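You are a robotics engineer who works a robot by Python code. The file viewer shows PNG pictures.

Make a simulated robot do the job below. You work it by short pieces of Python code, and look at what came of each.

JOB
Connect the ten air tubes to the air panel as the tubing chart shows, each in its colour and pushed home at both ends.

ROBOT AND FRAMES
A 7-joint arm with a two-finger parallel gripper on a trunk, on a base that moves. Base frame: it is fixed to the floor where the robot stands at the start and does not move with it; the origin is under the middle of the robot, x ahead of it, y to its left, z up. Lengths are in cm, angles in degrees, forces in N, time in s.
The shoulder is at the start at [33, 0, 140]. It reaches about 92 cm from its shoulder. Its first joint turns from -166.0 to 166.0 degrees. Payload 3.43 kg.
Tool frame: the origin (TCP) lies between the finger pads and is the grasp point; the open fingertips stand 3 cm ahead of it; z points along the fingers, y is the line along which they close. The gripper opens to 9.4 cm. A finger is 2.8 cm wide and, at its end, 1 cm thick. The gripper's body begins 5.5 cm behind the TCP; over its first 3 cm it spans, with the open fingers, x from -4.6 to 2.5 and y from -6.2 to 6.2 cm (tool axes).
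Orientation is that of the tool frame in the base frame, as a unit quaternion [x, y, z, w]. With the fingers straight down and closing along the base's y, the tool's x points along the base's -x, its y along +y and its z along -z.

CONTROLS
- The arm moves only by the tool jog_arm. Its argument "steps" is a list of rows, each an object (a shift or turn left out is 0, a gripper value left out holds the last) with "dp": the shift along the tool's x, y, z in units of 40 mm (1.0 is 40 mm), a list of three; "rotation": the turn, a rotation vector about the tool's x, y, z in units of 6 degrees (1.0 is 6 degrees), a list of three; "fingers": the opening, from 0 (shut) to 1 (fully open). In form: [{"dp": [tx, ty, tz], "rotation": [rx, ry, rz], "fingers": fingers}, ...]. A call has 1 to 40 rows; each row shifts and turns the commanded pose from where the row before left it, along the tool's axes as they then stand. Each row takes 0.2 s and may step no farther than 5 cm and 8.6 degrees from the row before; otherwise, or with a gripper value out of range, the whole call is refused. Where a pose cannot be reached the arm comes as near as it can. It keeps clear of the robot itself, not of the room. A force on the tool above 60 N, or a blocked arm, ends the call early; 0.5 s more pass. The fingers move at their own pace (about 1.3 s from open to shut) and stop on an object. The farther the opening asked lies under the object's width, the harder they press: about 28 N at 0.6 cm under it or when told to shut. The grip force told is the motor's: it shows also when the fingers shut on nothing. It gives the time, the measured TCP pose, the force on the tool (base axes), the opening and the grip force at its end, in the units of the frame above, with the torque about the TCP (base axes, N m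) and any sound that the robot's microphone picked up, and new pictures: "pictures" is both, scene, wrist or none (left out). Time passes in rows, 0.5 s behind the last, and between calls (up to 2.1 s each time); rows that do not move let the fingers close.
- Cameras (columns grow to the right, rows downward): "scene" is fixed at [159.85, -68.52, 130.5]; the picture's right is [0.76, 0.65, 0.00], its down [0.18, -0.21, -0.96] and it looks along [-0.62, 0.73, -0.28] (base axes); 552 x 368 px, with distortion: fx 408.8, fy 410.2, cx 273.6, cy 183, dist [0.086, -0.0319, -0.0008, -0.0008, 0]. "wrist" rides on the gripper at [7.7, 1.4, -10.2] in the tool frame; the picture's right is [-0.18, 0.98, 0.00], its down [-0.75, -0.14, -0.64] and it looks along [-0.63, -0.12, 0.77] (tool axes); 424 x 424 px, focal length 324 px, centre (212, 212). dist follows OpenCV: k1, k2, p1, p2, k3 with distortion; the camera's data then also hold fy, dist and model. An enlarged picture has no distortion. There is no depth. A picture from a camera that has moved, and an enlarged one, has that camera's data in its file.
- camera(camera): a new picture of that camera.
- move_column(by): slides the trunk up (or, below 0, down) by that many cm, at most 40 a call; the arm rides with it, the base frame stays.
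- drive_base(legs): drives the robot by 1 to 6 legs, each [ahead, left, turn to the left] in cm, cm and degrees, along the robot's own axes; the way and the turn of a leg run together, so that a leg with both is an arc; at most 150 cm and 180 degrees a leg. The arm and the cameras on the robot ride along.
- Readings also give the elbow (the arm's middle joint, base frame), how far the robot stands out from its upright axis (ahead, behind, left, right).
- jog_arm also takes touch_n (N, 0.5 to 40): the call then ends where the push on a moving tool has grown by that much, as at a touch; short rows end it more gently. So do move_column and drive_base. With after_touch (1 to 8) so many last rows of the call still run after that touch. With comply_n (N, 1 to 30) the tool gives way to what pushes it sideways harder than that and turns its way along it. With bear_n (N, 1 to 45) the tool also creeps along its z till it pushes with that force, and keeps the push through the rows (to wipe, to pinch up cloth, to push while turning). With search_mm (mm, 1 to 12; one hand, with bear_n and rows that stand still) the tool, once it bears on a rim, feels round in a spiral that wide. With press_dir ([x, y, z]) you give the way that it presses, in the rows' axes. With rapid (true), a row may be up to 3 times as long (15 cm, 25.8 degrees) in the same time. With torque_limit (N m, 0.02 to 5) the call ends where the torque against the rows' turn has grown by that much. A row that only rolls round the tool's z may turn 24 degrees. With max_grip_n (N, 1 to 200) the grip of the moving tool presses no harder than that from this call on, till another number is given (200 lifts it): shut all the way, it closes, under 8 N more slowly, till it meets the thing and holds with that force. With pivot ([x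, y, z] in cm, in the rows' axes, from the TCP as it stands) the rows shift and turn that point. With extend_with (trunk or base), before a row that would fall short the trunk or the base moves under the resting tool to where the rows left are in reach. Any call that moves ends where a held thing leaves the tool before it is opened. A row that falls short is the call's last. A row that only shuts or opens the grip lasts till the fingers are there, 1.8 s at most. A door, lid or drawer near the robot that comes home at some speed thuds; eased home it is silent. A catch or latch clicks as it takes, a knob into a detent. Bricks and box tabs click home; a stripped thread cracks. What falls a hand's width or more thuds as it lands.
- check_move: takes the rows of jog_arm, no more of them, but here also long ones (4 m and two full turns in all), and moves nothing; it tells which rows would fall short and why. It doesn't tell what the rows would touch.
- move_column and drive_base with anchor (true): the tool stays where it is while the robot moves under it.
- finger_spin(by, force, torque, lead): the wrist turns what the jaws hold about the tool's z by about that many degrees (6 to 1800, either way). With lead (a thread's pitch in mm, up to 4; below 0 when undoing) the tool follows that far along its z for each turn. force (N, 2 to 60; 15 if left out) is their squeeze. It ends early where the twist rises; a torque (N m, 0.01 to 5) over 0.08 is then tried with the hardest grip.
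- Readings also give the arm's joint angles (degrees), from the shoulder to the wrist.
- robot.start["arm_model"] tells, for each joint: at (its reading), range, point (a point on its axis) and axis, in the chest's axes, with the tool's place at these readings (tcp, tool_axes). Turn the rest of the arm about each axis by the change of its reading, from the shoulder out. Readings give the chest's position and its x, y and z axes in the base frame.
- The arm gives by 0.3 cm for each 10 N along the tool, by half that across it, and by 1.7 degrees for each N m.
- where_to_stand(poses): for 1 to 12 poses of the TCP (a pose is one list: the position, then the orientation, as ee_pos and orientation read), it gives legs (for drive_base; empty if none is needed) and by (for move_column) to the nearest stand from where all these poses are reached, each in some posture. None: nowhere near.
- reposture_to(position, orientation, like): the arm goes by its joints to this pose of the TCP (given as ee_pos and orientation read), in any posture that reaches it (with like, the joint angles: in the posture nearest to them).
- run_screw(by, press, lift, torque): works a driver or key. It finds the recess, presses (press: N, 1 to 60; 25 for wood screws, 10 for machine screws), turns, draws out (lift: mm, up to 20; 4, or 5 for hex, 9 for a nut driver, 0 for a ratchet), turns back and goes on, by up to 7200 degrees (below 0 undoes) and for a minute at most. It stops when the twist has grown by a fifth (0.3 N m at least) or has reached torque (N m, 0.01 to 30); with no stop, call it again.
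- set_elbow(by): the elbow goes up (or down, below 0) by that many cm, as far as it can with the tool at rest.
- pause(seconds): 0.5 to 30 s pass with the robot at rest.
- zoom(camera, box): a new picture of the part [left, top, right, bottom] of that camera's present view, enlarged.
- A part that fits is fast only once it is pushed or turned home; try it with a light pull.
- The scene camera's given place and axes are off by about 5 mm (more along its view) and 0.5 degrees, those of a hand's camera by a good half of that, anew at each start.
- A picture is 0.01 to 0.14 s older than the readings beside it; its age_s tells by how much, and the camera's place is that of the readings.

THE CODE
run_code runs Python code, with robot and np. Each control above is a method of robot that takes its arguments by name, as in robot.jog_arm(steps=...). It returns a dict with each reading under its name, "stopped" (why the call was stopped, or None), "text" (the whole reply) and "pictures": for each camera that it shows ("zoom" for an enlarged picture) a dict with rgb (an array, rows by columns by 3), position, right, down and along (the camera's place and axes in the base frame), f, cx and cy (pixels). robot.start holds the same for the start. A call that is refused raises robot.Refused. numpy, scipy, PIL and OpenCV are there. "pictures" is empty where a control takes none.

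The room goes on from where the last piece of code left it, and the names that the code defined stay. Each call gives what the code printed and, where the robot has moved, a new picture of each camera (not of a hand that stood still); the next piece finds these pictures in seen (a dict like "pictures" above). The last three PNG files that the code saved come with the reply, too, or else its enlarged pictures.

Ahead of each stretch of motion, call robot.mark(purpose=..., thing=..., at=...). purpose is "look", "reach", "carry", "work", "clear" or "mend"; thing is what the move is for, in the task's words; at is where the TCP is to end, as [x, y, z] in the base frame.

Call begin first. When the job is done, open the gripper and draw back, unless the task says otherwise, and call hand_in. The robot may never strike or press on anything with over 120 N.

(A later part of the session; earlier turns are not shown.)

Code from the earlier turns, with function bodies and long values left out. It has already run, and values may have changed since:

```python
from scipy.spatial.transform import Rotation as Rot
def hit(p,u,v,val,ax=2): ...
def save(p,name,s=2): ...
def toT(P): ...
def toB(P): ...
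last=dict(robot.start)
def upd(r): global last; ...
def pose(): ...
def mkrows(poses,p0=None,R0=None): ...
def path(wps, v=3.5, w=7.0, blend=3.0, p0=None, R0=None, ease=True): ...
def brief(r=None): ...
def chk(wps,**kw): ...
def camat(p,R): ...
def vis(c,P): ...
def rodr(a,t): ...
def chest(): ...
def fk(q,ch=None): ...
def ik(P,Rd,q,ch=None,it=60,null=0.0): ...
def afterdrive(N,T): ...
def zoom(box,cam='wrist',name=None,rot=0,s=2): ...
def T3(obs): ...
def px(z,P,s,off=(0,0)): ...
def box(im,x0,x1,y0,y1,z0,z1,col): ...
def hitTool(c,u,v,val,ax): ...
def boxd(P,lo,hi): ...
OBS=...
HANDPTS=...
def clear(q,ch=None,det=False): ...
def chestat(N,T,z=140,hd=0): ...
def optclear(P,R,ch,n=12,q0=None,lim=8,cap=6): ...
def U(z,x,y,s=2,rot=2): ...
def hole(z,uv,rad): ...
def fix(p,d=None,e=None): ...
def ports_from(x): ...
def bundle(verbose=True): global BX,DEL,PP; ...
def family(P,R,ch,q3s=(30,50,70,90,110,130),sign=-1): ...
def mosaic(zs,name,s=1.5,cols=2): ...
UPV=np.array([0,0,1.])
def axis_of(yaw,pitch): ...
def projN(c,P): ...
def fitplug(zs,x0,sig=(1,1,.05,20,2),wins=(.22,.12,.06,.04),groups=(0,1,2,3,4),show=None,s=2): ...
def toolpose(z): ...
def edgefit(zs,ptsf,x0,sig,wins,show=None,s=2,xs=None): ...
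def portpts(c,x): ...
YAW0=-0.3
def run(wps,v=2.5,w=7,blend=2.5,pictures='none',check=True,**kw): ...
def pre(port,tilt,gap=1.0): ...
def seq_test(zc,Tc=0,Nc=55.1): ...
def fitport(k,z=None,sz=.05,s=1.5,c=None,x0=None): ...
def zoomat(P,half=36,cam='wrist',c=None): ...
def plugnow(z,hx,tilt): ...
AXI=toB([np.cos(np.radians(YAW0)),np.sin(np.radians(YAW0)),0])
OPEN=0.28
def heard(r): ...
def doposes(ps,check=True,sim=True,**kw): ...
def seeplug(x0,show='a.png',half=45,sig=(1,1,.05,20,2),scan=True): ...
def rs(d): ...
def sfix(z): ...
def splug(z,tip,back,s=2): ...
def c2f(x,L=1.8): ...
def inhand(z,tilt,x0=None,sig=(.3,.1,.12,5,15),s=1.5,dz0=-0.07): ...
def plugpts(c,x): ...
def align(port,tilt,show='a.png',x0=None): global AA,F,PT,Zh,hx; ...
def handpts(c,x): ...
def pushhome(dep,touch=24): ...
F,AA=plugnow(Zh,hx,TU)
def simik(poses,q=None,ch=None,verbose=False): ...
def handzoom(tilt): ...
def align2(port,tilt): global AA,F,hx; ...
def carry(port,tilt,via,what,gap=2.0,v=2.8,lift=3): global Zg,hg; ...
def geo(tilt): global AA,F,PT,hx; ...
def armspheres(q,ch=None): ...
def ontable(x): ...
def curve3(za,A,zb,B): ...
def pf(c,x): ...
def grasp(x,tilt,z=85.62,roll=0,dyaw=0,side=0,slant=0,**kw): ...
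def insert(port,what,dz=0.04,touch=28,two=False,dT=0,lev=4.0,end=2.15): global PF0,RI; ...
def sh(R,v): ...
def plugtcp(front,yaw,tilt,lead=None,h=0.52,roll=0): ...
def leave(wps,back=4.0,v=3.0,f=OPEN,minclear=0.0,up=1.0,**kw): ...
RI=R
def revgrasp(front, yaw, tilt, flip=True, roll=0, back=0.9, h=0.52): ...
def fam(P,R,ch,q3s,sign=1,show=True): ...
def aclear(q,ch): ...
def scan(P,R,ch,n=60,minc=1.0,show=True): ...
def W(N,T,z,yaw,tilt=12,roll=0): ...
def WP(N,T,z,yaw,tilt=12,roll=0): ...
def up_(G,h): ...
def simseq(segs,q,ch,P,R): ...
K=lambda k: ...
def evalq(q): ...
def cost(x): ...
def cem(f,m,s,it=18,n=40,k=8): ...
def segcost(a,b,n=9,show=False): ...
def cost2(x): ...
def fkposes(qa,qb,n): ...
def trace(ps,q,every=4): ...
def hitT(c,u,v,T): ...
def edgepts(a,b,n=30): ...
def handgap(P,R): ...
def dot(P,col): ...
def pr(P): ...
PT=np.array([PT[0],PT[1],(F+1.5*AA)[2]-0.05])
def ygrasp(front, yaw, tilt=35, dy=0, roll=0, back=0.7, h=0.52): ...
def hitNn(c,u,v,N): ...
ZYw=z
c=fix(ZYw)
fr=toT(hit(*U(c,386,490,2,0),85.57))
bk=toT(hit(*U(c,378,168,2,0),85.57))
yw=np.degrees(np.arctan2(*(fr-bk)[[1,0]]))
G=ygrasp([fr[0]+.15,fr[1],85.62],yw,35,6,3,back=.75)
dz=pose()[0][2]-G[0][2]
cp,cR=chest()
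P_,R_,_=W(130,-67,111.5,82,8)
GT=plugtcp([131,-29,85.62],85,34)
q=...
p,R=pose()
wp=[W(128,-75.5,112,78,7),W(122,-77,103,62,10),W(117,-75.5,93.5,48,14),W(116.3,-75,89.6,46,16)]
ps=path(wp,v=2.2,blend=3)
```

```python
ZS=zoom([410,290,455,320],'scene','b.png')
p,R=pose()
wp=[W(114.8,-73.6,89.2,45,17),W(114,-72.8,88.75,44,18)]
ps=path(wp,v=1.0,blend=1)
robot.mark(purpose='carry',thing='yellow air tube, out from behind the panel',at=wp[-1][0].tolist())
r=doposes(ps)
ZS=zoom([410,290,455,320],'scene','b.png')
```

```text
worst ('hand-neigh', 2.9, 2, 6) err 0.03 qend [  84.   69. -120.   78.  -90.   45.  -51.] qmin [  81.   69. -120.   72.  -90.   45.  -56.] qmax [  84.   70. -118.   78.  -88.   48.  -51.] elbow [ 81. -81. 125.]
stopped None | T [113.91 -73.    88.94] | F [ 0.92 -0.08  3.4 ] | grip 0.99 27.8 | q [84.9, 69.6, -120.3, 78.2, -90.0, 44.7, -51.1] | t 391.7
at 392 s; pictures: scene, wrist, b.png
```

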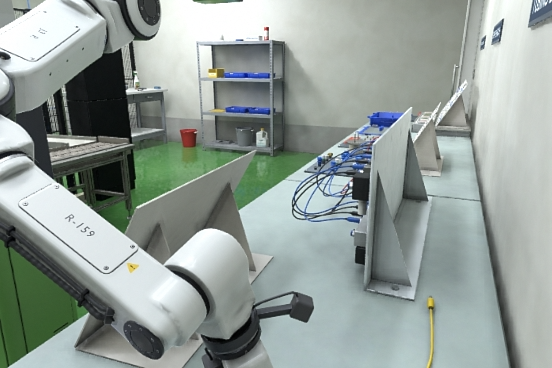

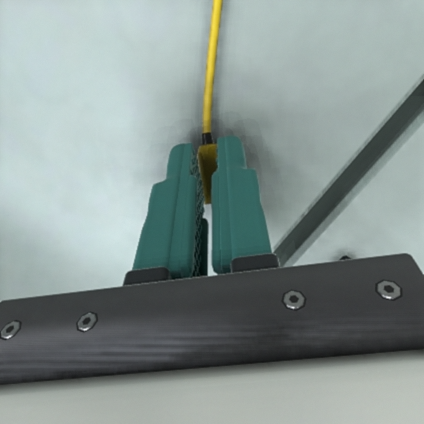

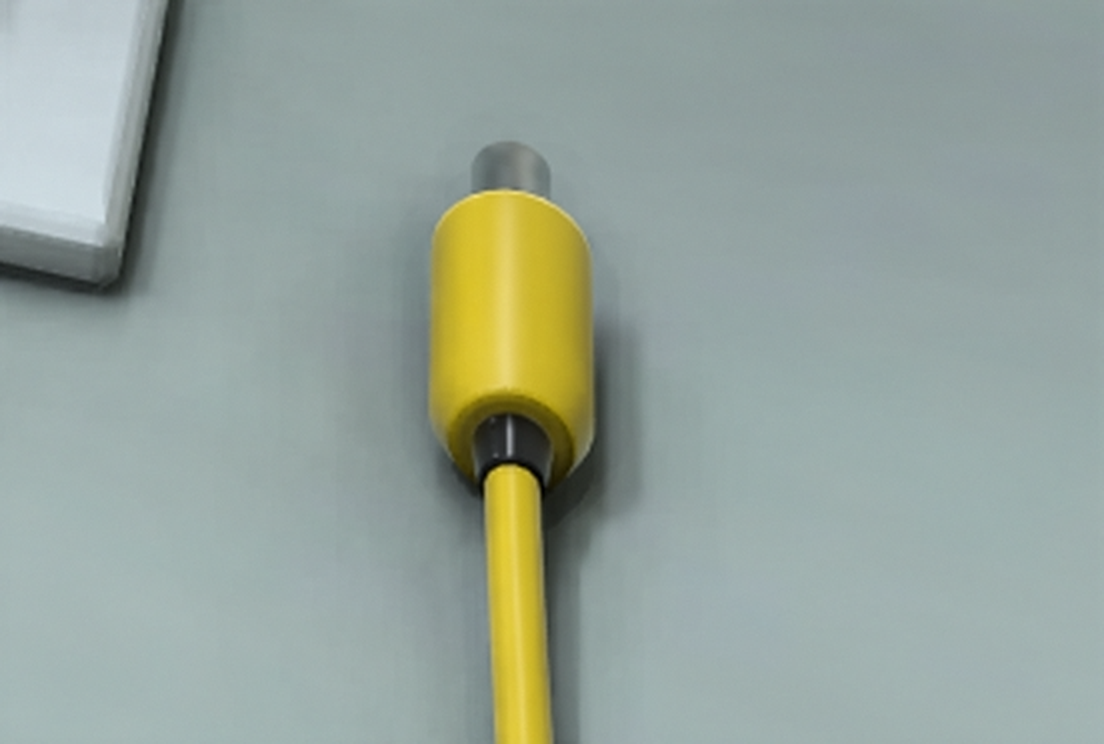

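```python
xt=splug(ZS,(511,172),(512,487));print(xt)
OBS['ej']=([115.5,-32.5,97],[121,-27.6,108.6])
TV=34;GT=plugtcp([xt[0],xt[1],85.62],xt[3],TV);GV=plugtcp(PP['V5']+[-.1,0,.13],0,TV,roll=-3);GVp=(GV[0]-AXI*2.6,GV[1])
p,R=pose();chS=chest();print(handgap(*GT))
toG=[(p+UPV*4,R,OPEN),W(124,-56,97,68,28),up_(GT,5.5),up_(GT,4)]
q=simseq([('toG',toG+[up_(GT,0)])],np.array(last['joint angles']),chS,p,R)
for q3 in (None,-115,-125):
    qq=q if q3 is None else fam(*GT,chS,(q3,),show=False)[0][0]
    for nm,mid in [('a',[W(127,-45,97,75,22),W(114,-44,99,38,10),W(108.5,-35,97,10,16),W(108.3,-28.5,96.2,2,27,-2)]),('b',[W(127,-45,99,70,20),W(113,-43,104,25,10),W(108,-33,100,4,18),W(108.3,-27.5,96.5,0,28,-2)])]:
        simseq([(f'{q3}{nm}',[up_(GT,3)]+mid+[(*GVp,None),(*GV,None)])],qq,chS,*GT)
```

```text
[132.61 -35.08  85.62  92.82   0.  ]
('gusset', 5.2)
toG arm ('wall', 6.5, 19, 16, 19) hand ('neigh', 3.9, 0) err 0.0 q [  25   57  -96   34  -66   59 -100] el [105. -58. 119.] 
      min [  25   57 -120   34  -90   45 -100] max [ 85  73 -96  84 -66  59 -49]
Nonea arm ('chart17', 2.0, 19, 17, 21) hand ('manif', 1.1, 20) err 0.0 q [  20   60 -108  111 -158   93   96] el [106. -56. 121.] 
      min [  20   58 -118   37 -158   49  -98] max [ 50  83 -97 120 -66  95  97]
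Noneb arm ('chart17', 2.3, 19, 18, 22) hand ('manif', 1.1, 21) err 0.0 q [  16   67 -112  110 -153   90  104] el [108. -54. 124.] 
      min [  16   58 -116   37 -153   50  -98] max [ 50  88 -97 122 -66  92 105]
-115a arm ('chart17', 2.0, 19, 17, 21) hand ('manif', 1.1, 20) err 0.0 q [   5   81 -123  109 -142   80  121] el [112. -48. 132.] 
      min [   5   64 -147   39 -142   18 -101] max [  41  107 -115  119  -46   82  122]
-115b arm ('chart17', 2.3, 19, 18, 22) hand ('manif', 1.1, 21) err 0.0 q [  -2   88 -130  108 -138   74  129] el [112. -44. 136.] 
      min [  -2   64 -147   39 -138   17 -101] max [  40  115 -115  122  -46   76  131]
-125a arm ('chart17', 2.0, 19, 17, 21) hand ('manif', 1.1, 20) err 0.2 q [   5   81 -123  109 -142   80  121] el [112. -48. 132.] 
      min [   5   67 -147   41 -142   17 -104] max [  37  107 -123  119  -34   82  122]
-125b arm ('chart17', 2.3, 19, 18, 22) hand ('manif', 1.1, 21) err 0.2 q [  -2   88 -130  108 -138   74  129] el [112. -44. 136.] 
      min [  -2   67 -147   41 -138   17 -104] max [  36  115 -125  122  -34   76  131]
at 392 s; pictures: none, as the robot has not moved
```

```python
robot.mark(purpose='reach',thing='other plug of the yellow air tube',at=GT[0].tolist())
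p,R=pose()
ps=path([(p+UPV*4,R,OPEN)]+[(w[0],w[1],OPEN) for w in toG[1:]],v=3,blend=2.5);simik(ps)
c=robot.check_move(steps=mkrows(ps));print(c['text'])
if 'every row' in c['text']:
    r=upd(robot.jog_arm(steps=[{'fingers':OPEN}]+mkrows(ps)));brief(r);print(heard(r))
    plugpts.ahead=False
    x=ontable(seeplug(np.r_[xt[0]-.3,xt[1],85.5,xt[3],0],sig=(1,1,.05,20,2),half=50));print(x)
```

```text
worst ('hand-neigh', 3.9, 0, 18) err 0.02 qend [ 30.  60. -98.  44. -68.  60. -93.] qmin [  30.   60. -120.   44.  -90.   45.  -93.] qmax [ 85.  73. -98.  84. -68.  60. -49.] elbow [105. -61. 121.]
every row is in reach
stopped None | T [132.83 -37.86  92.02] | F [ 0.3  -0.72  0.3 ] | grip 2.59 0.1 | q [29.7, 60.2, -98.2, 43.0, -67.2, 59.5, -92.9] | t 396.6
[]
plug [132.52 -34.66  85.52  93.18   0.28] 45 / 75
[132.53 -34.66  85.55  93.18   0.28]
at 397 s; pictures: scene, wrist, a.png
```

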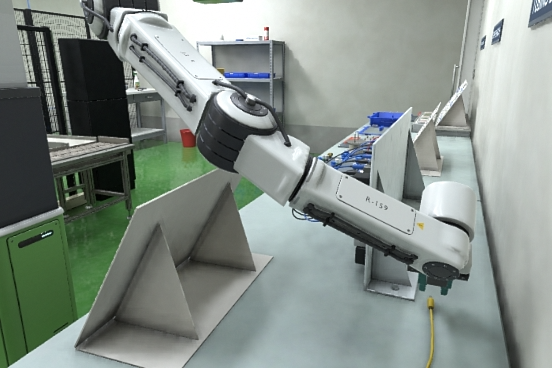

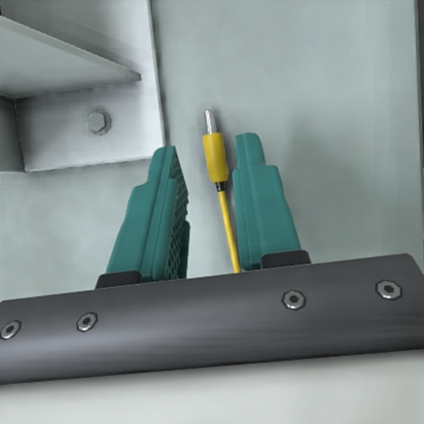

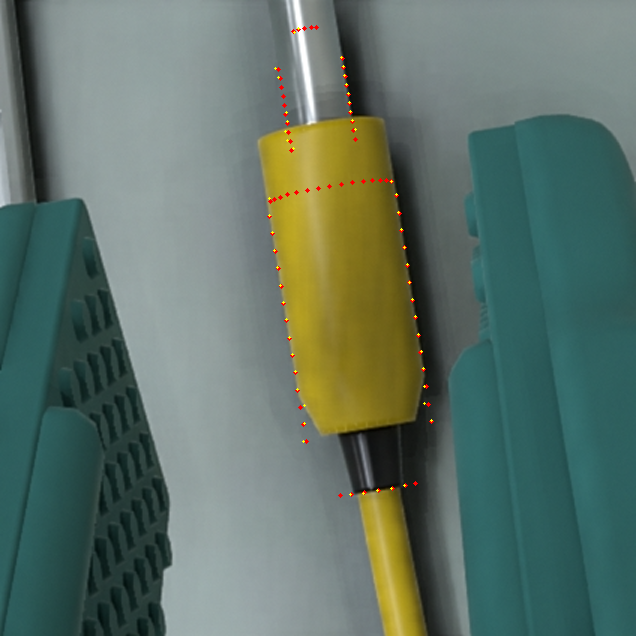

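```python
x=ontable(seeplug(np.r_[132.5,-34.08,85.5,93.2,0],sig=(1,1,.05,20,2),half=50));print(x)
zoom([380,270,500,368],'scene','b.png')
```

```text
plug [132.49 -34.08  85.52  93.24   0.01] 72 / 75
[132.49 -34.09  85.55  93.24   0.01]
at 397 s; pictures: a.png, b.png
```

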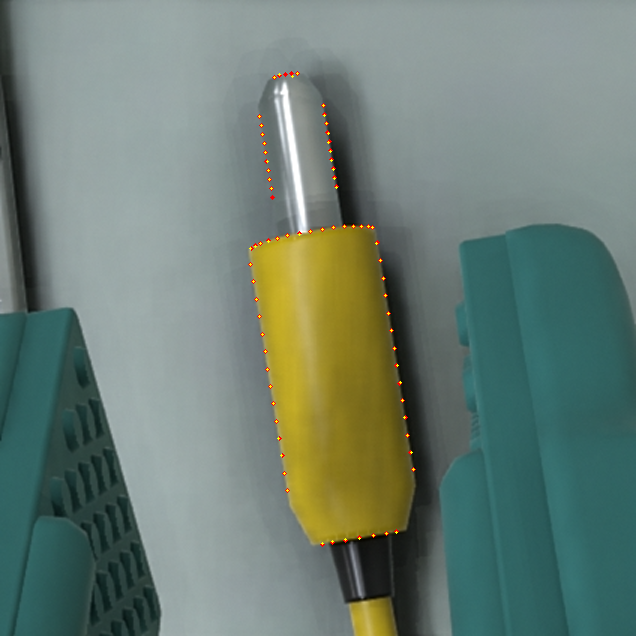

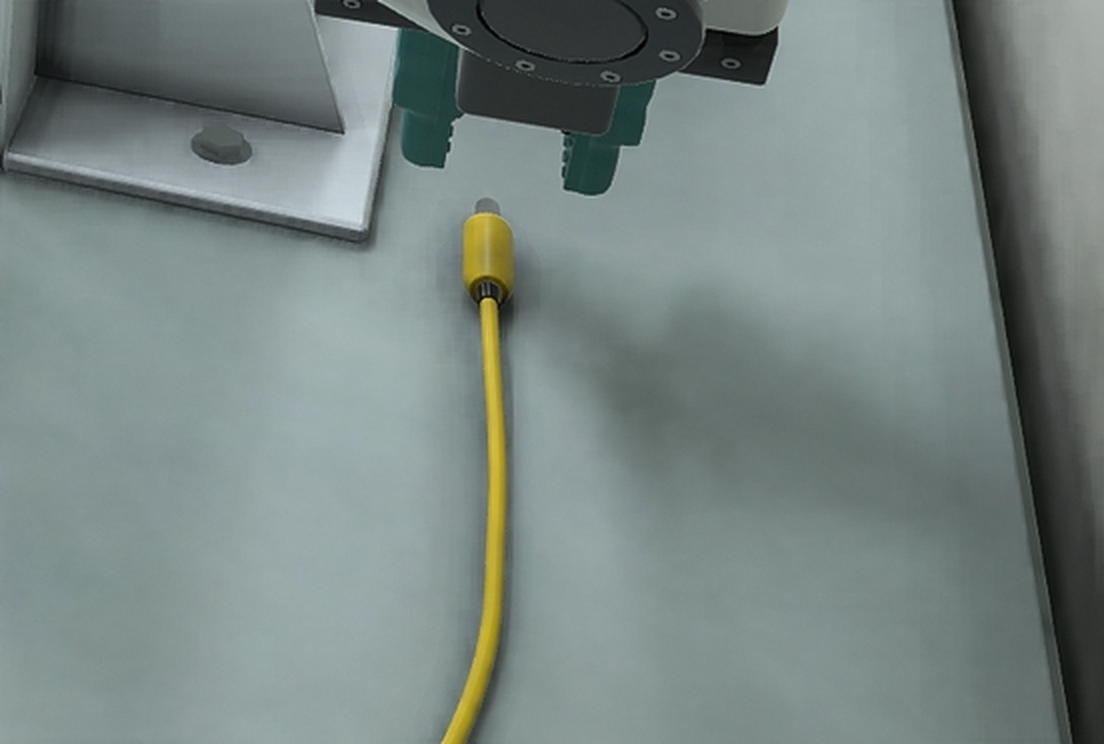

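```python
TV=37
ok=grasp(x,TV)
plugpts.ahead=False;Zg=handzoom(TV);hg,_=inhand(Zg,TV)
def v5pose(gap,tilt,roll=-3,dz=.13,dT=0):
    # pose of the hand (gripped at TV) with the plug's tip 'gap' before V5 and the hand at 'tilt'
    P_,R_=plugtcp(PP['V5']+[-.1-1.5-gap,dT,dz],YAW0,TV,roll=roll);tip=toB(PP['V5']+[-.1-gap,dT,dz])
    M=Rot.from_rotvec(R_.apply([0,1,0])*(tilt-TV),degrees=True)
    if (M*R_).apply([0,0,1])@AXI>R_.apply([0,0,1])@AXI and tilt<TV: M=M.inv()
    return tip+M.apply(P_-tip),M*R_
GVp=v5pose(1.1,33);print(toT(GVp[0]),toT(GVp[1].as_matrix()[:,2]),toT(GVp[0]+GVp[1].apply([0,0,-20.5])))
p,R=pose()
wpV=[(p+UPV*3,R,None),W(127,-44.5,97,72,25),W(114,-43,101,27,15),W(108.7,-34,99,5,18),W(108.5,-28,96.8,0,27,-2),(*GVp,None)]
q=simseq([('V5',wpV),('in',[(*v5pose(-1.5,33),None)])],np.array(last['joint angles']),chest(),p,R)
ps=path(wpV,v=2.4,blend=2.0);q=np.array(last['joint angles'])
for i,(a,b,f) in enumerate(ps):
    q,e,_,pts=ik(a,b,q,None,it=25)
    if i>=len(ps)-12:
        H=np.array([toT(a+b.apply(h)) for h in HANDPTS]);print(toT(a).round(1),aclear(q,chest()),min((round(float(boxd(H,*OBS[k]).min()),1),k) for k in('ej','ejport','plugs','cyl')),q.round())
```

```text
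stopped None | T [132.64 -36.99  88.26] | F [-0.22 -0.04 -0.4 ] | grip 2.59 0.1 | q [24.7, 55.7, -95.2, 32.6, -63.4, 59.4, -102.4] | t 399.5
height off -0.08
stopped None | T [132.67 -36.97  88.31] | F [ 0.67 -0.21  0.  ] | grip 1.01 28.2 | q [24.3, 55.8, -95.1, 32.0, -63.2, 59.9, -103.0] | t 400.4
grasp ok [132.66 -37.06  88.34]
inhand at grip [ 0.06  0.03 -0.13  0.25  1.52] inl 43 / 44 tip [ 1.56  0.04 -0.05]
[108.94 -24.44  96.05] [ 0.54 -0.05 -0.84] [ 97.78 -23.48 113.22]
V5 arm ('chart17', 2.6, 19, 18, 21) hand ('panel', 1.7, 14) err 0.0 q [  19   60 -109  114 -157   96   99] el [106. -55. 121.] 
      min [  19   57 -117   35 -157   45 -101] max [ 52  83 -96 122 -64  96  99]
in arm ('plugs', 3.3, 22, 0, 1) hand ('manif', 1.0, 0) err 0.0 q [  20   61 -108  111 -155   93   97] el [106. -55. 121.] 
      min [  20   61 -108  111 -155   93   97] max [  20   61 -108  111 -155   93   97]
[115.5 -43.2 100.5] ('panel', 7.9, 22) (6.4, 'ej') [  52.   83. -115.  112. -117.   56.   37.]
[113.9 -42.4 100.8] ('panel', 8.1, 22) (5.9, 'ej') [  51.   82. -115.  116. -121.   61.   47.]
[112.6 -40.7 100.5] ('panel', 7.2, 18) (5.0, 'ej') [  49.   79. -114.  118. -125.   65.   57.]
[111.5 -38.8 100.1] ('panel', 6.1, 18) (4.5, 'ejport') [  47.   77. -113.  120. -129.   70.   65.]
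[110.4 -36.8  99.6] ('panel', 6.0, 18) (3.9, 'ej') [  44.   74. -112.  121. -132.   75.   74.]
[109.3 -34.9  99.2] ('panel', 6.7, 18) (2.6, 'ej') [  41.   71. -112.  122. -136.   80.   81.]
[108.7 -32.8  98.6] ('chart17', 6.5, 21) (2.0, 'ej') [  37.   68. -111.  121. -140.   84.   87.]
[108.6 -30.7  97.8] ('chart17', 4.9, 19) (2.2, 'ej') [  33.   65. -111.  120. -145.   88.   91.]
[108.6 -28.5  97. ] ('chart17', 3.4, 19) (2.7, 'ej') [  28.   63. -110.  119. -149.   91.   95.]
[108.7 -26.3  96.5] ('chart17', 2.5, 19) (3.2, 'ejport') [  23.   61. -110.  116. -153.   94.   98.]
[108.9 -25.   96.2] ('chart17', 2.6, 19) (3.7, 'ejport') [  20.   60. -109.  115. -156.   95.   99.]
[108.9 -24.4  96.1] ('chart17', 2.8, 19) (3.8, 'plugs') [  19.   60. -109.  114. -157.   96.   99.]
at 400 s; pictures: scene, wrist, 585_zoom.png
```

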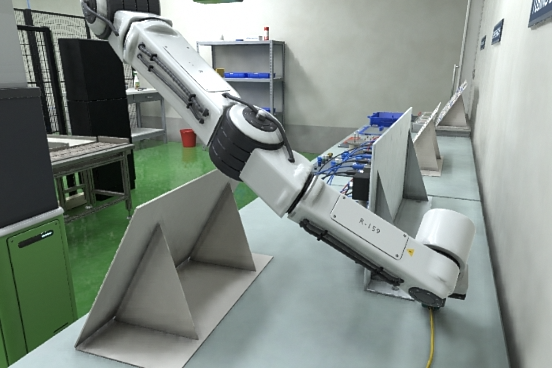

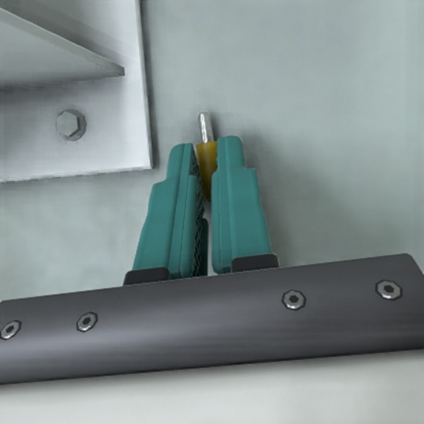

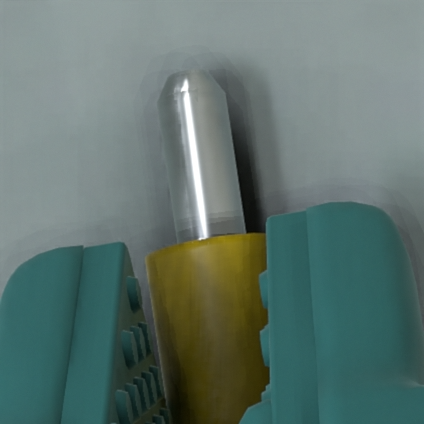

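```python
wpV=[(p+UPV*3,R,None),W(126.5,-45,97,72,25),W(112,-45.5,100.5,25,16),W(107.4,-36,99,4,19),W(108.3,-28,96.9,0,27,-2),(*GVp,None)]
q=simseq([('V5',wpV)],np.array(last['joint angles']),chest(),p,R)
ps=path(wpV,v=2.2,blend=2.0);print(min((handgap(a,b)[::-1] for a,b,f in ps)))
robot.mark(purpose='carry',thing='yellow air tube to VALVE 5',at=GVp[0].tolist())
simik(ps)
if simik.worst[1]>1.9:
    r=doposes(ps,sim=False)
    if r:
        align2('V5',TV);zoom([230,110,380,290],'scene','c.png')
```

```text
V5 arm ('chart17', 2.5, 19, 19, 22) hand ('ej', 2.9, 17) err 0.0 q [  22   56 -107  115 -160   98   94] el [104. -56. 118.] 
      min [  22   56 -117   35 -160   44 -101] max [ 57  82 -96 125 -64  98  94]
(3.9, 'panel end')
worst ('arm-chart17', 2.5, 23, 26) err 0.02 qend [  22.   56. -107.  115. -160.   98.   94.] qmin [  22.   56. -117.   34. -160.   44. -101.] qmax [ 58.  82. -96. 126. -64.  98.  94.] elbow [104. -56. 118.]
stopped None | T [108.74 -24.57  96.13] | F [0.32 0.01 0.4 ] | grip 1.01 27.6 | q [17.1, 63.2, -110.8, 113.7, -154.3, 94.3, 103.3] | t 405.9
inhand at grip [ 0.04  0.03 -0.07  0.67  1.05] inl 44 / 44 tip [ 1.54  0.07 -0.01]
V5 [114.52 -24.62  92.8 ] 51 / 52 map [114.42 -24.61  92.9 ]
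tip [113.09 -24.77  93.  ] axis yaw/pitch -0.1 -3.1 port-tip [ 1.44  0.14 -0.2 ]
at grasp [ 0.06  0.03 -0.08  0.25  1.52] now [ 0.04  0.05 -0.04  0.67  1.05]
at 406 s; pictures: scene, wrist, a.png, b.png, c.png
```

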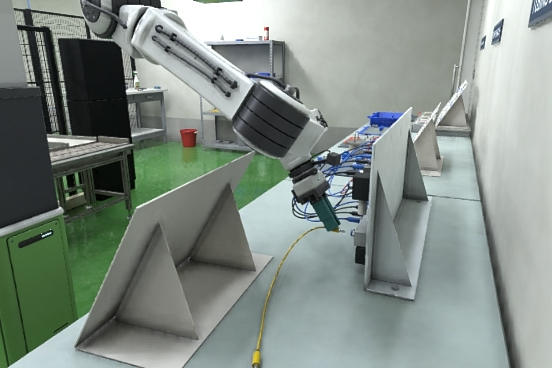

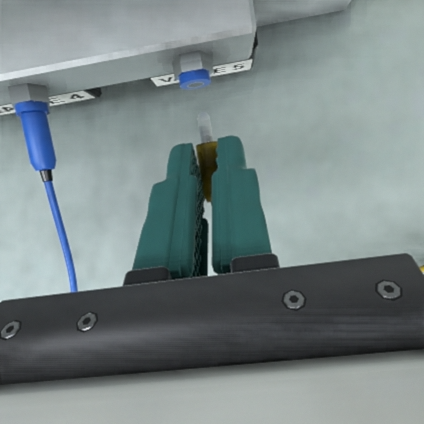

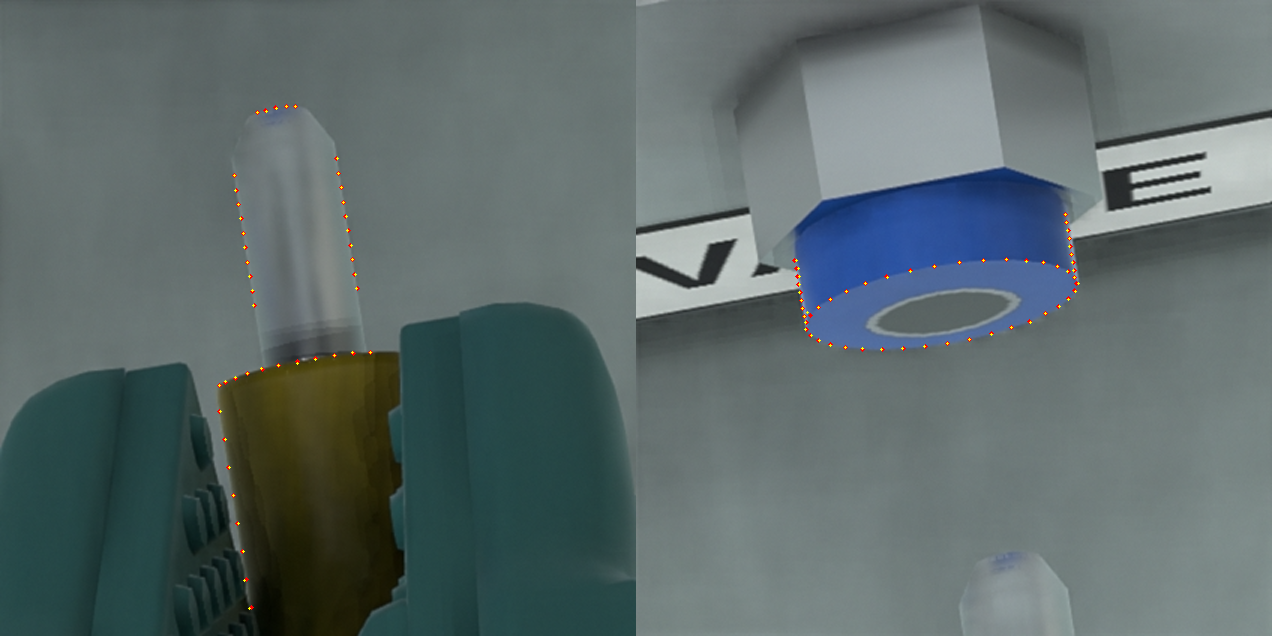

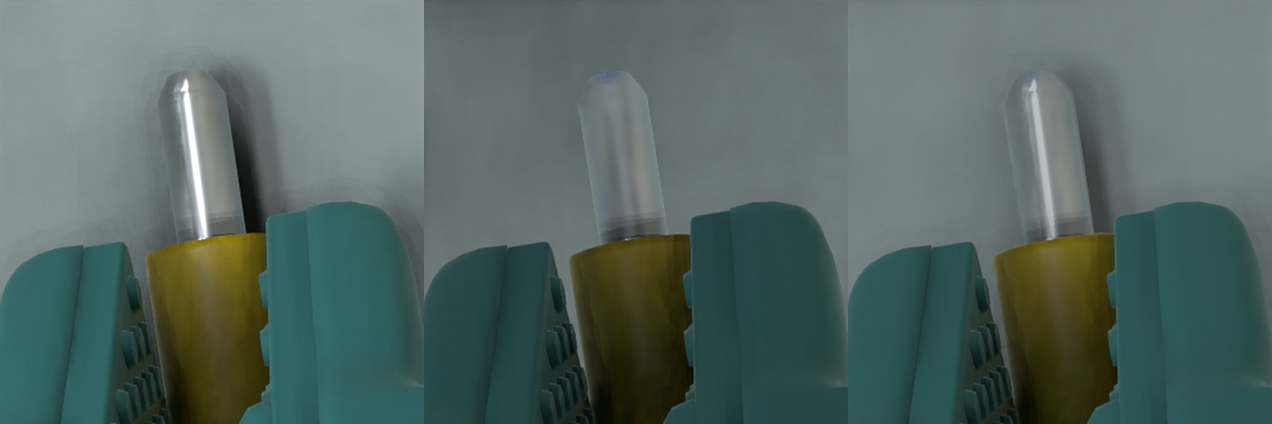

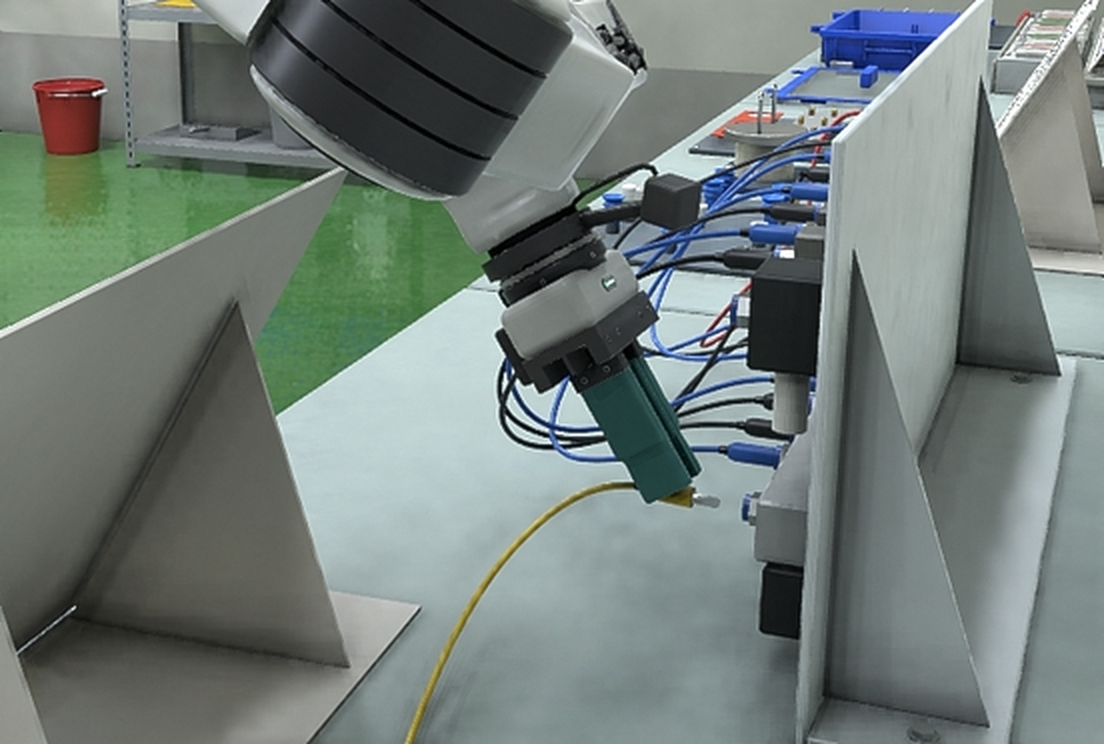

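```python
Zs=zoom([326,216,371,246],'scene','a.png')
c=sfix(Zs);print('model tip',pr(F+1.5*AA),'port',pr([114.5,-24.62,93.03]))
```

```text
model tip (482, 395) port (633, 409)
at 406 s; pictures: a.png
```

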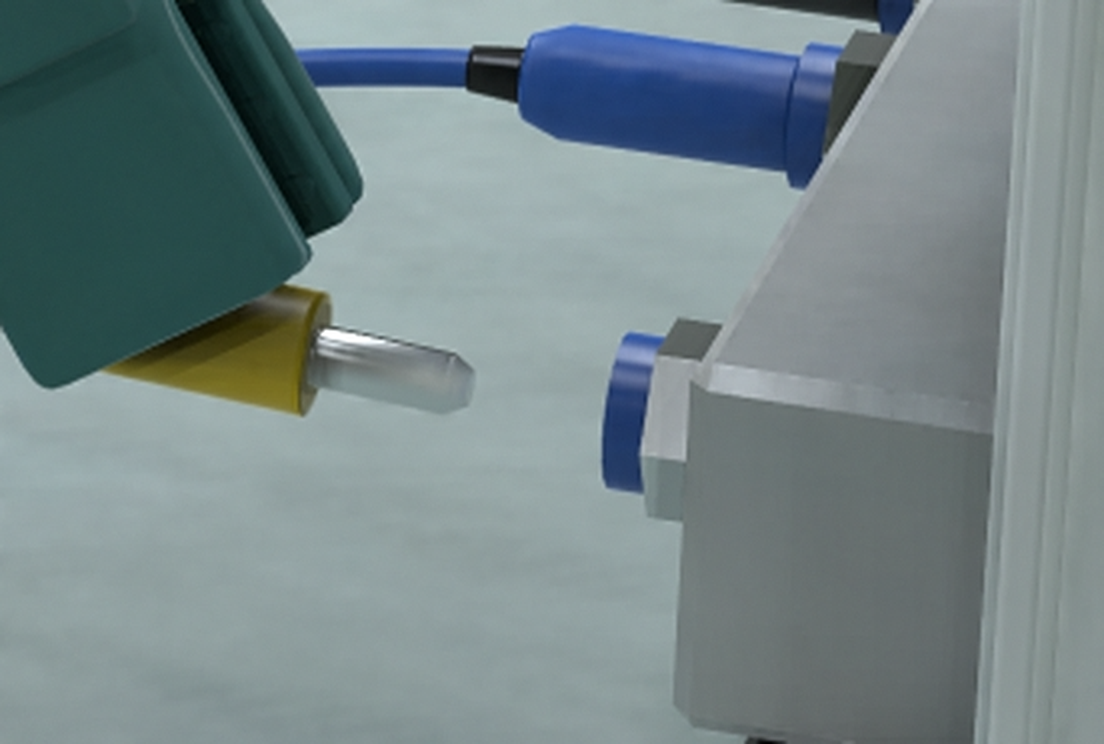

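```python
a=hitT(*U(c,470,386,2,0),-24.77);b=hitT(*U(c,616,410,2,0),-24.62);print(a,b,b-a)
tipz=(F+1.5*AA)[2];PT=np.array([PT[0],PT[1],tipz+(b-a)[2]])
ok=insert('V5','yellow air tube into VALVE 5',dz=0,lev=2.5)
za=zoomat(toB(PP['V5']-[.5,0,0]),36);save(za['rgb'],'a.png',1)
Zs=zoom([326,216,371,246],'scene','b.png')
ZS=zoom([220,290,340,368],'scene','c.png')
```

```text
[112.97 -24.77  93.07] [114.34 -24.62  92.99] [ 1.37  0.15 -0.08]
stopped None | T [111.66 -24.29  95.8 ] | F [-12.69  -3.07   1.2 ] | grip 1.01 28.6 | q [13.0, 69.5, -114.1, 109.4, -151.2, 89.0, 108.3] | t 408.7
V5 ['heard: snap'] depth 1.64 [ 1.64  0.12 -0.01] M [-0.14, 0.18, -0.1]
at 409 s; pictures: scene, wrist, a.png, b.png, c.png
```

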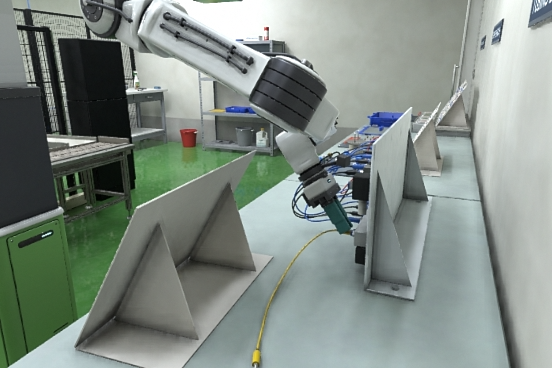

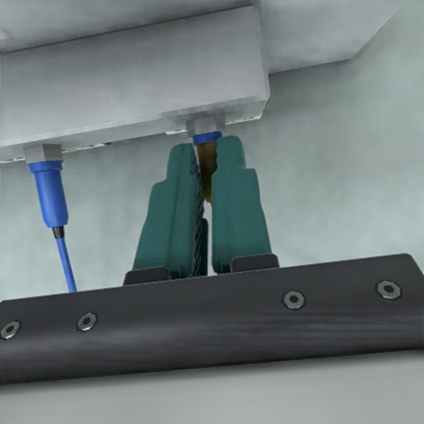

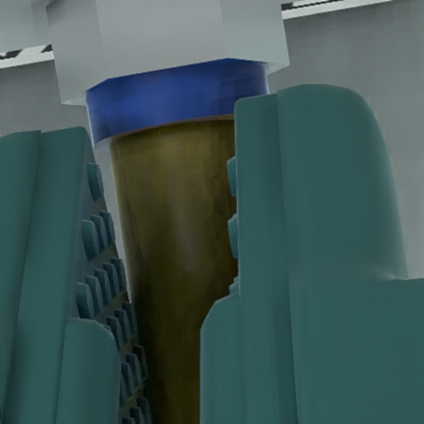

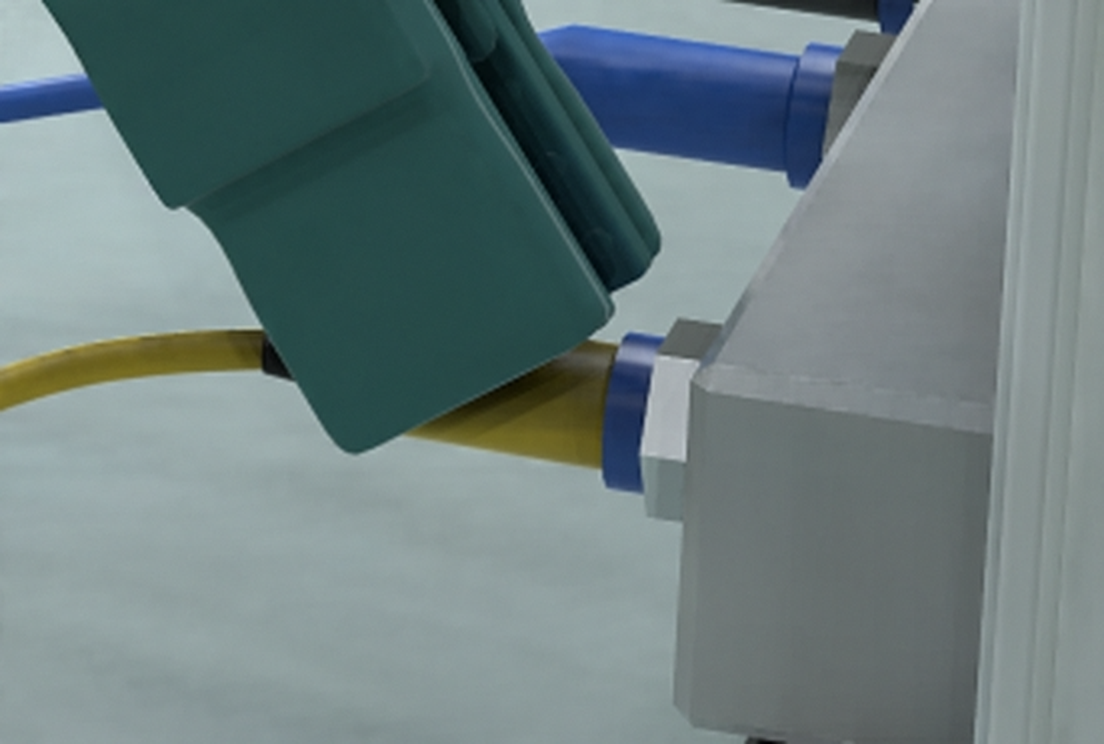

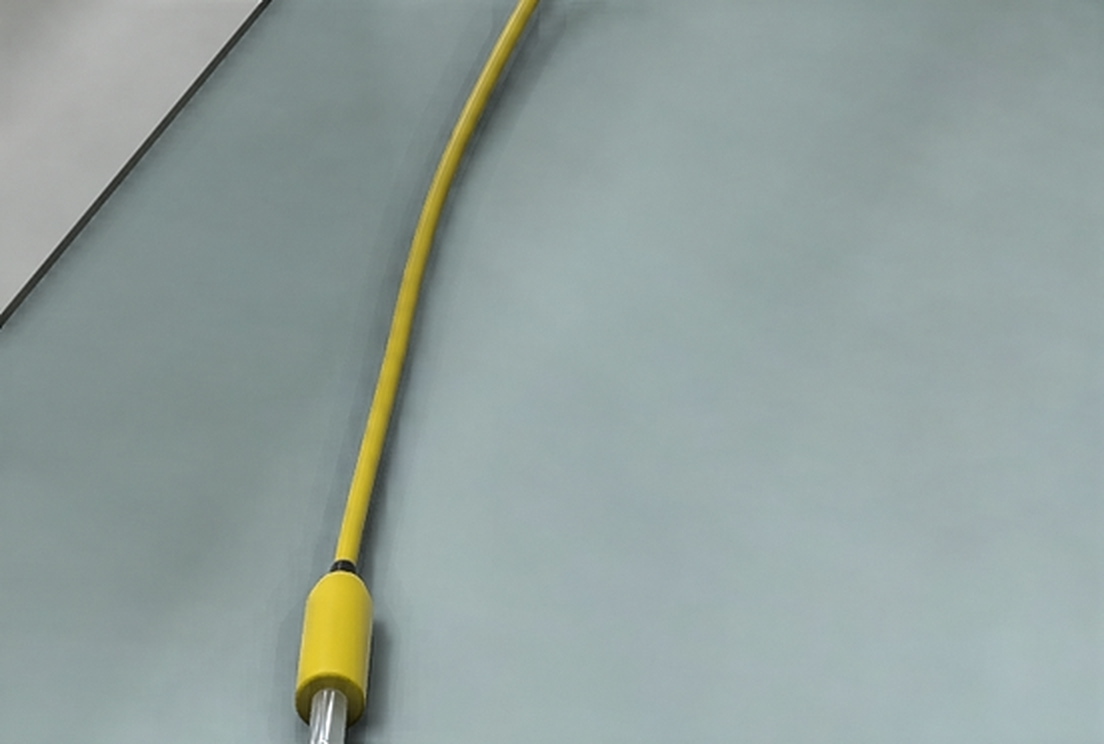

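```python
c=sfix(ZS);fr=toT(hit(*U(c,329,700,2,0),85.57));bk=toT(hit(*U(c,344,568,2,0),85.57));yw=np.degrees(np.arctan2(*(fr-bk)[[1,0]]));print(fr,bk,yw)
xi=np.r_[fr,yw,0];GI=plugtcp([fr[0],fr[1],85.62],yw,12)
p,R=pose();chS=chest();q0=np.array(last['joint angles'])
toI=[(p+toB([-.6,-.2,2.2]),RI,OPEN),W(110.3,-31,99.5,-6,27),W(109.5,-42,101,-35,16),W(GI[0]@toB([1,0,0]),-56,98.5,yw+6,12),up_(GI,6),up_(GI,4)]
toEJ=[up_(GI,3),WP(109,-55,98,-58),WP(107,-41,106,-22),WP(108.5,-31.5,106.5,-2),(*pre('EJ',12,2),None)]
q=simseq([('toI',toI+[up_(GI,0)]),('EJ',toEJ)],q0,chS,p,R)
fam(*GI,chS,(-110,-120,-130,-140))
fam(GI[0]+UPV*4,GI[1],chS,(-110,-120,-130,-140))
```

```text
[108.3  -64.35  85.57] [107.1  -61.15  85.57] -69.46807280228445
toI arm ('chart17', 3.4, 11, 18, 19) hand ('manif', 1.1, 0) err 0.0 q [  75   68 -123  104 -134   71  116] el [ 87. -80. 125.] 
      min [  13   68 -123  104 -151   71  109] max [  76   74 -111  122 -128   91  121]
EJ arm ('chart17', 4.1, 11, 0, 17) hand ('ejport', 3.8, 16) err 0.0 q [  29   80 -101  121 -116   87   94] el [109. -63. 133.] 
      min [  29   69 -122  106 -133   72   94] max [  76   80 -101  133 -116   91  120]
    [ 125   17 -110  112 -174   99   58] ('chart15', -4.6, 12) elbow [ 73. -58. 104.] LIMIT
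    [ 140   12 -120  113 -179   99   50] ('chart14', -4.8, 12) elbow [ 73. -54. 104.] LIMIT
    [ 153   10 -130  113  179   99   47] ('chart14', -4.9, 12) elbow [ 73. -52. 103.] LIMIT
    [ 165    8 -140  114  177   99   44] ('chart14', -4.9, 12) elbow [ 73. -51. 103.] LIMIT
    [  89   55 -110  111 -142   89  100] ('chart17', -0.2, 11) elbow [ 79. -77. 118.] 
    [  77   71 -120  110 -131   75  116] ('chart17', 5.6, 11) elbow [ 86. -81. 126.] 
    [  66   83 -130  109 -124   62  127] ('chart17', 8.9, 19) elbow [ 92. -80. 133.] 
    [  55   91 -140  108 -120   51  138] ('chart17', 8.9, 19) elbow [ 98. -77. 138.]
at 409 s; pictures: none, as the robot has not moved
```

```python
robot.mark(purpose='reach',thing='free end of the yellow air tube',at=GI[0].tolist())
p,R=pose();R=RI;comp=max(0,-np.array(last['contact_force'])@AXI)*0.034
ps=path([(w[0],w[1],OPEN) for w in toI],v=2.4,blend=2.0,p0=p,R0=R);simik(ps[1:])
c_=robot.check_move(steps=mkrows(ps,p,R));print(c_['text'])
if 'every row' in c_['text'] and simik.worst[1]>1:
    r=upd(robot.jog_arm(steps=[{'dp':(R.inv().apply(-AXI*comp)/4).tolist()},{'fingers':OPEN}]+mkrows(ps,p,R)));brief(r);print(heard(r))
    plugpts.ahead=True
    x=ontable(seeplug(np.r_[xi[:2],85.5,xi[3],0],sig=(1,1,.05,20,2),half=50));print(x)
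    qn=np.array(last['joint angles']);print(aclear(qn,chest()));simseq([('down',[up_(GI,0)])],qn,chest(),*pose())
```

```text
worst ('hand-plugs', 1.9, 0, 20) err 0.03 qend [  76.   72. -121.  109. -131.   74.  116.] qmin [  15.   71. -121.  109. -150.   74.  109.] qmax [  76.   74. -111.  122. -127.   91.  121.] elbow [ 86. -81. 127.]
every row is in reach
stopped None | T [107.8  -62.31  92.28] | F [ 0.31 -1.04 -0.1 ] | grip 2.61 0.0 | q [75.9, 71.6, -120.2, 108.7, -130.1, 74.5, 115.6] | t 414.2
[]
plug [108.5  -63.89  85.47 -69.26   2.08] 73 / 75
[108.5  -63.91  85.55 -69.26   2.08]
('chart17', 6.0, 11)
down arm ('chart17', 3.4, 11, 1, 2) hand ('braceR1', 6.8, 1) err 0.0 q [  76   68 -123  104 -134   71  115] el [ 86. -80. 125.] 
      min [  76   68 -123  104 -134   71  115] max [  76   70 -122  106 -132   73  115]
at 414 s; pictures: scene, wrist, a.png
```

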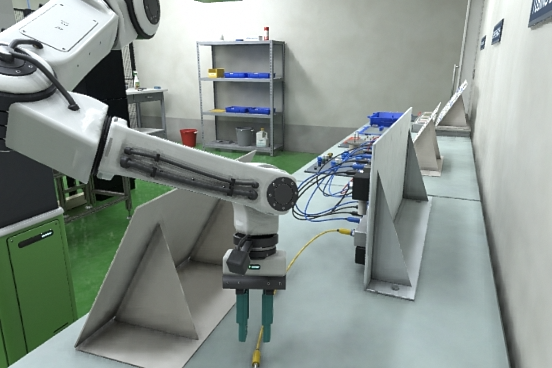

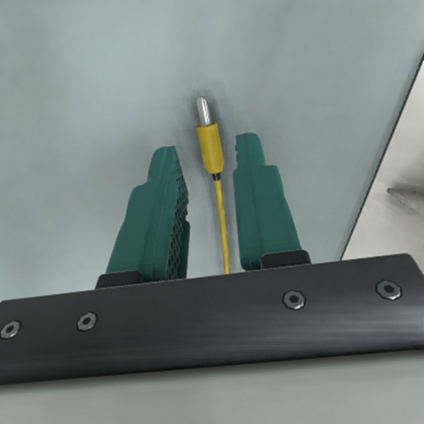

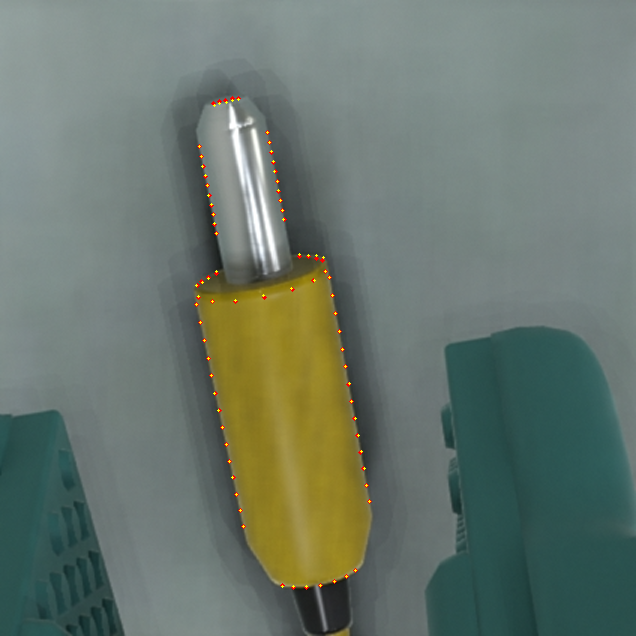

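```python
r=upd(robot.set_elbow(by=5));brief(r)
x=ontable(seeplug(x,sig=(1,1,.05,20,2),half=50,show=None));print(x)
simseq([('down',[up_(GI,0)])],np.array(last['joint angles']),chest(),*pose())
ok=grasp(x,12)
if ok: r=carry('EJ',12,[[109.5,-55,97,-58],[108,-42,105,-25],[108.8,-31.8,106.4,-3]],'yellow air tube to EJECTOR',gap=1.8,v=2.5)
Zs=zoom([326,166,386,206],'scene','c.png')
```

```text
stopped None | T [107.81 -62.33  92.29] | F [-0.33  0.63 -0.2 ] | grip 2.61 0.1 | q [67.4, 81.0, -128.2, 107.8, -124.8, 64.3, 125.0] | t 415.1
plug [108.52 -63.85  85.5  -69.27   2.41] 73 / 75
[108.52 -63.87  85.55 -69.27   2.41]
down arm ('chart17', 7.4, 11, 1, 2) hand ('braceR1', 6.8, 1) err 0.0 q [  66   77 -131  103 -128   62  125] el [ 92. -79. 129.] 
      min [  66   77 -131  103 -128   62  125] max [  67   79 -129  105 -127   63  125]
stopped stopped in row 9: the force on the tool changed by as much as was asked; the commanded pose now lies on the row's line, as far along as the tool got | T [107.77 -61.62  88.24] | F [-0.1   0.35  2.  ] | grip 2.59 0.1 | q [65.9, 76.0, -130.2, 103.1, -128.8, 63.1, 125.6] | t 418.2
height off -0.09
stopped None | T [107.68 -61.74  88.28] | F [-0.42  0.34  0.8 ] | grip 1.03 28.9 | q [66.0, 76.1, -130.2, 103.3, -128.8, 63.1, 125.6] | t 419.4
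grasp ok [107.69 -61.69  88.33]
inhand at grip [ 0.14  0.02 -0.03  0.01  2.36] inl 45 / 45 tip [1.64 0.02 0.11]
worst ('hand-panel', 5.0, 18, 19) err 0.03 qend [  25.   91. -108.  120. -111.   76.   99.] qmin [  25.   77. -130.  104. -128.   64.   99.] qmax [  66.   91. -108.  130. -111.   79.  128.] elbow [110. -61. 140.]
stopped None | T [108.53 -30.07 108.82] | F [-0.21 -0.35 -0.3 ] | grip 1.03 28.1 | q [25.2, 90.0, -107.9, 120.8, -111.9, 76.5, 99.7] | t 423.6
inhand at grip [ 0.14  0.02 -0.02 -0.37  2.4 ] inl 45 / 45 tip [1.64 0.   0.12]
EJ [114.41 -30.04 105.78] 48 / 52 map [114.36 -30.12 105.92]
tip [112.32 -30.07 106.23] axis yaw/pitch -0.5 2.6 port-tip [ 2.09  0.03 -0.44]
at grasp [0.14 0.02 0.05 0.01 2.36] now [ 0.14  0.01  0.06 -0.37  2.4 ]
at 424 s; pictures: scene, wrist, a.png, b.png, c.png
```

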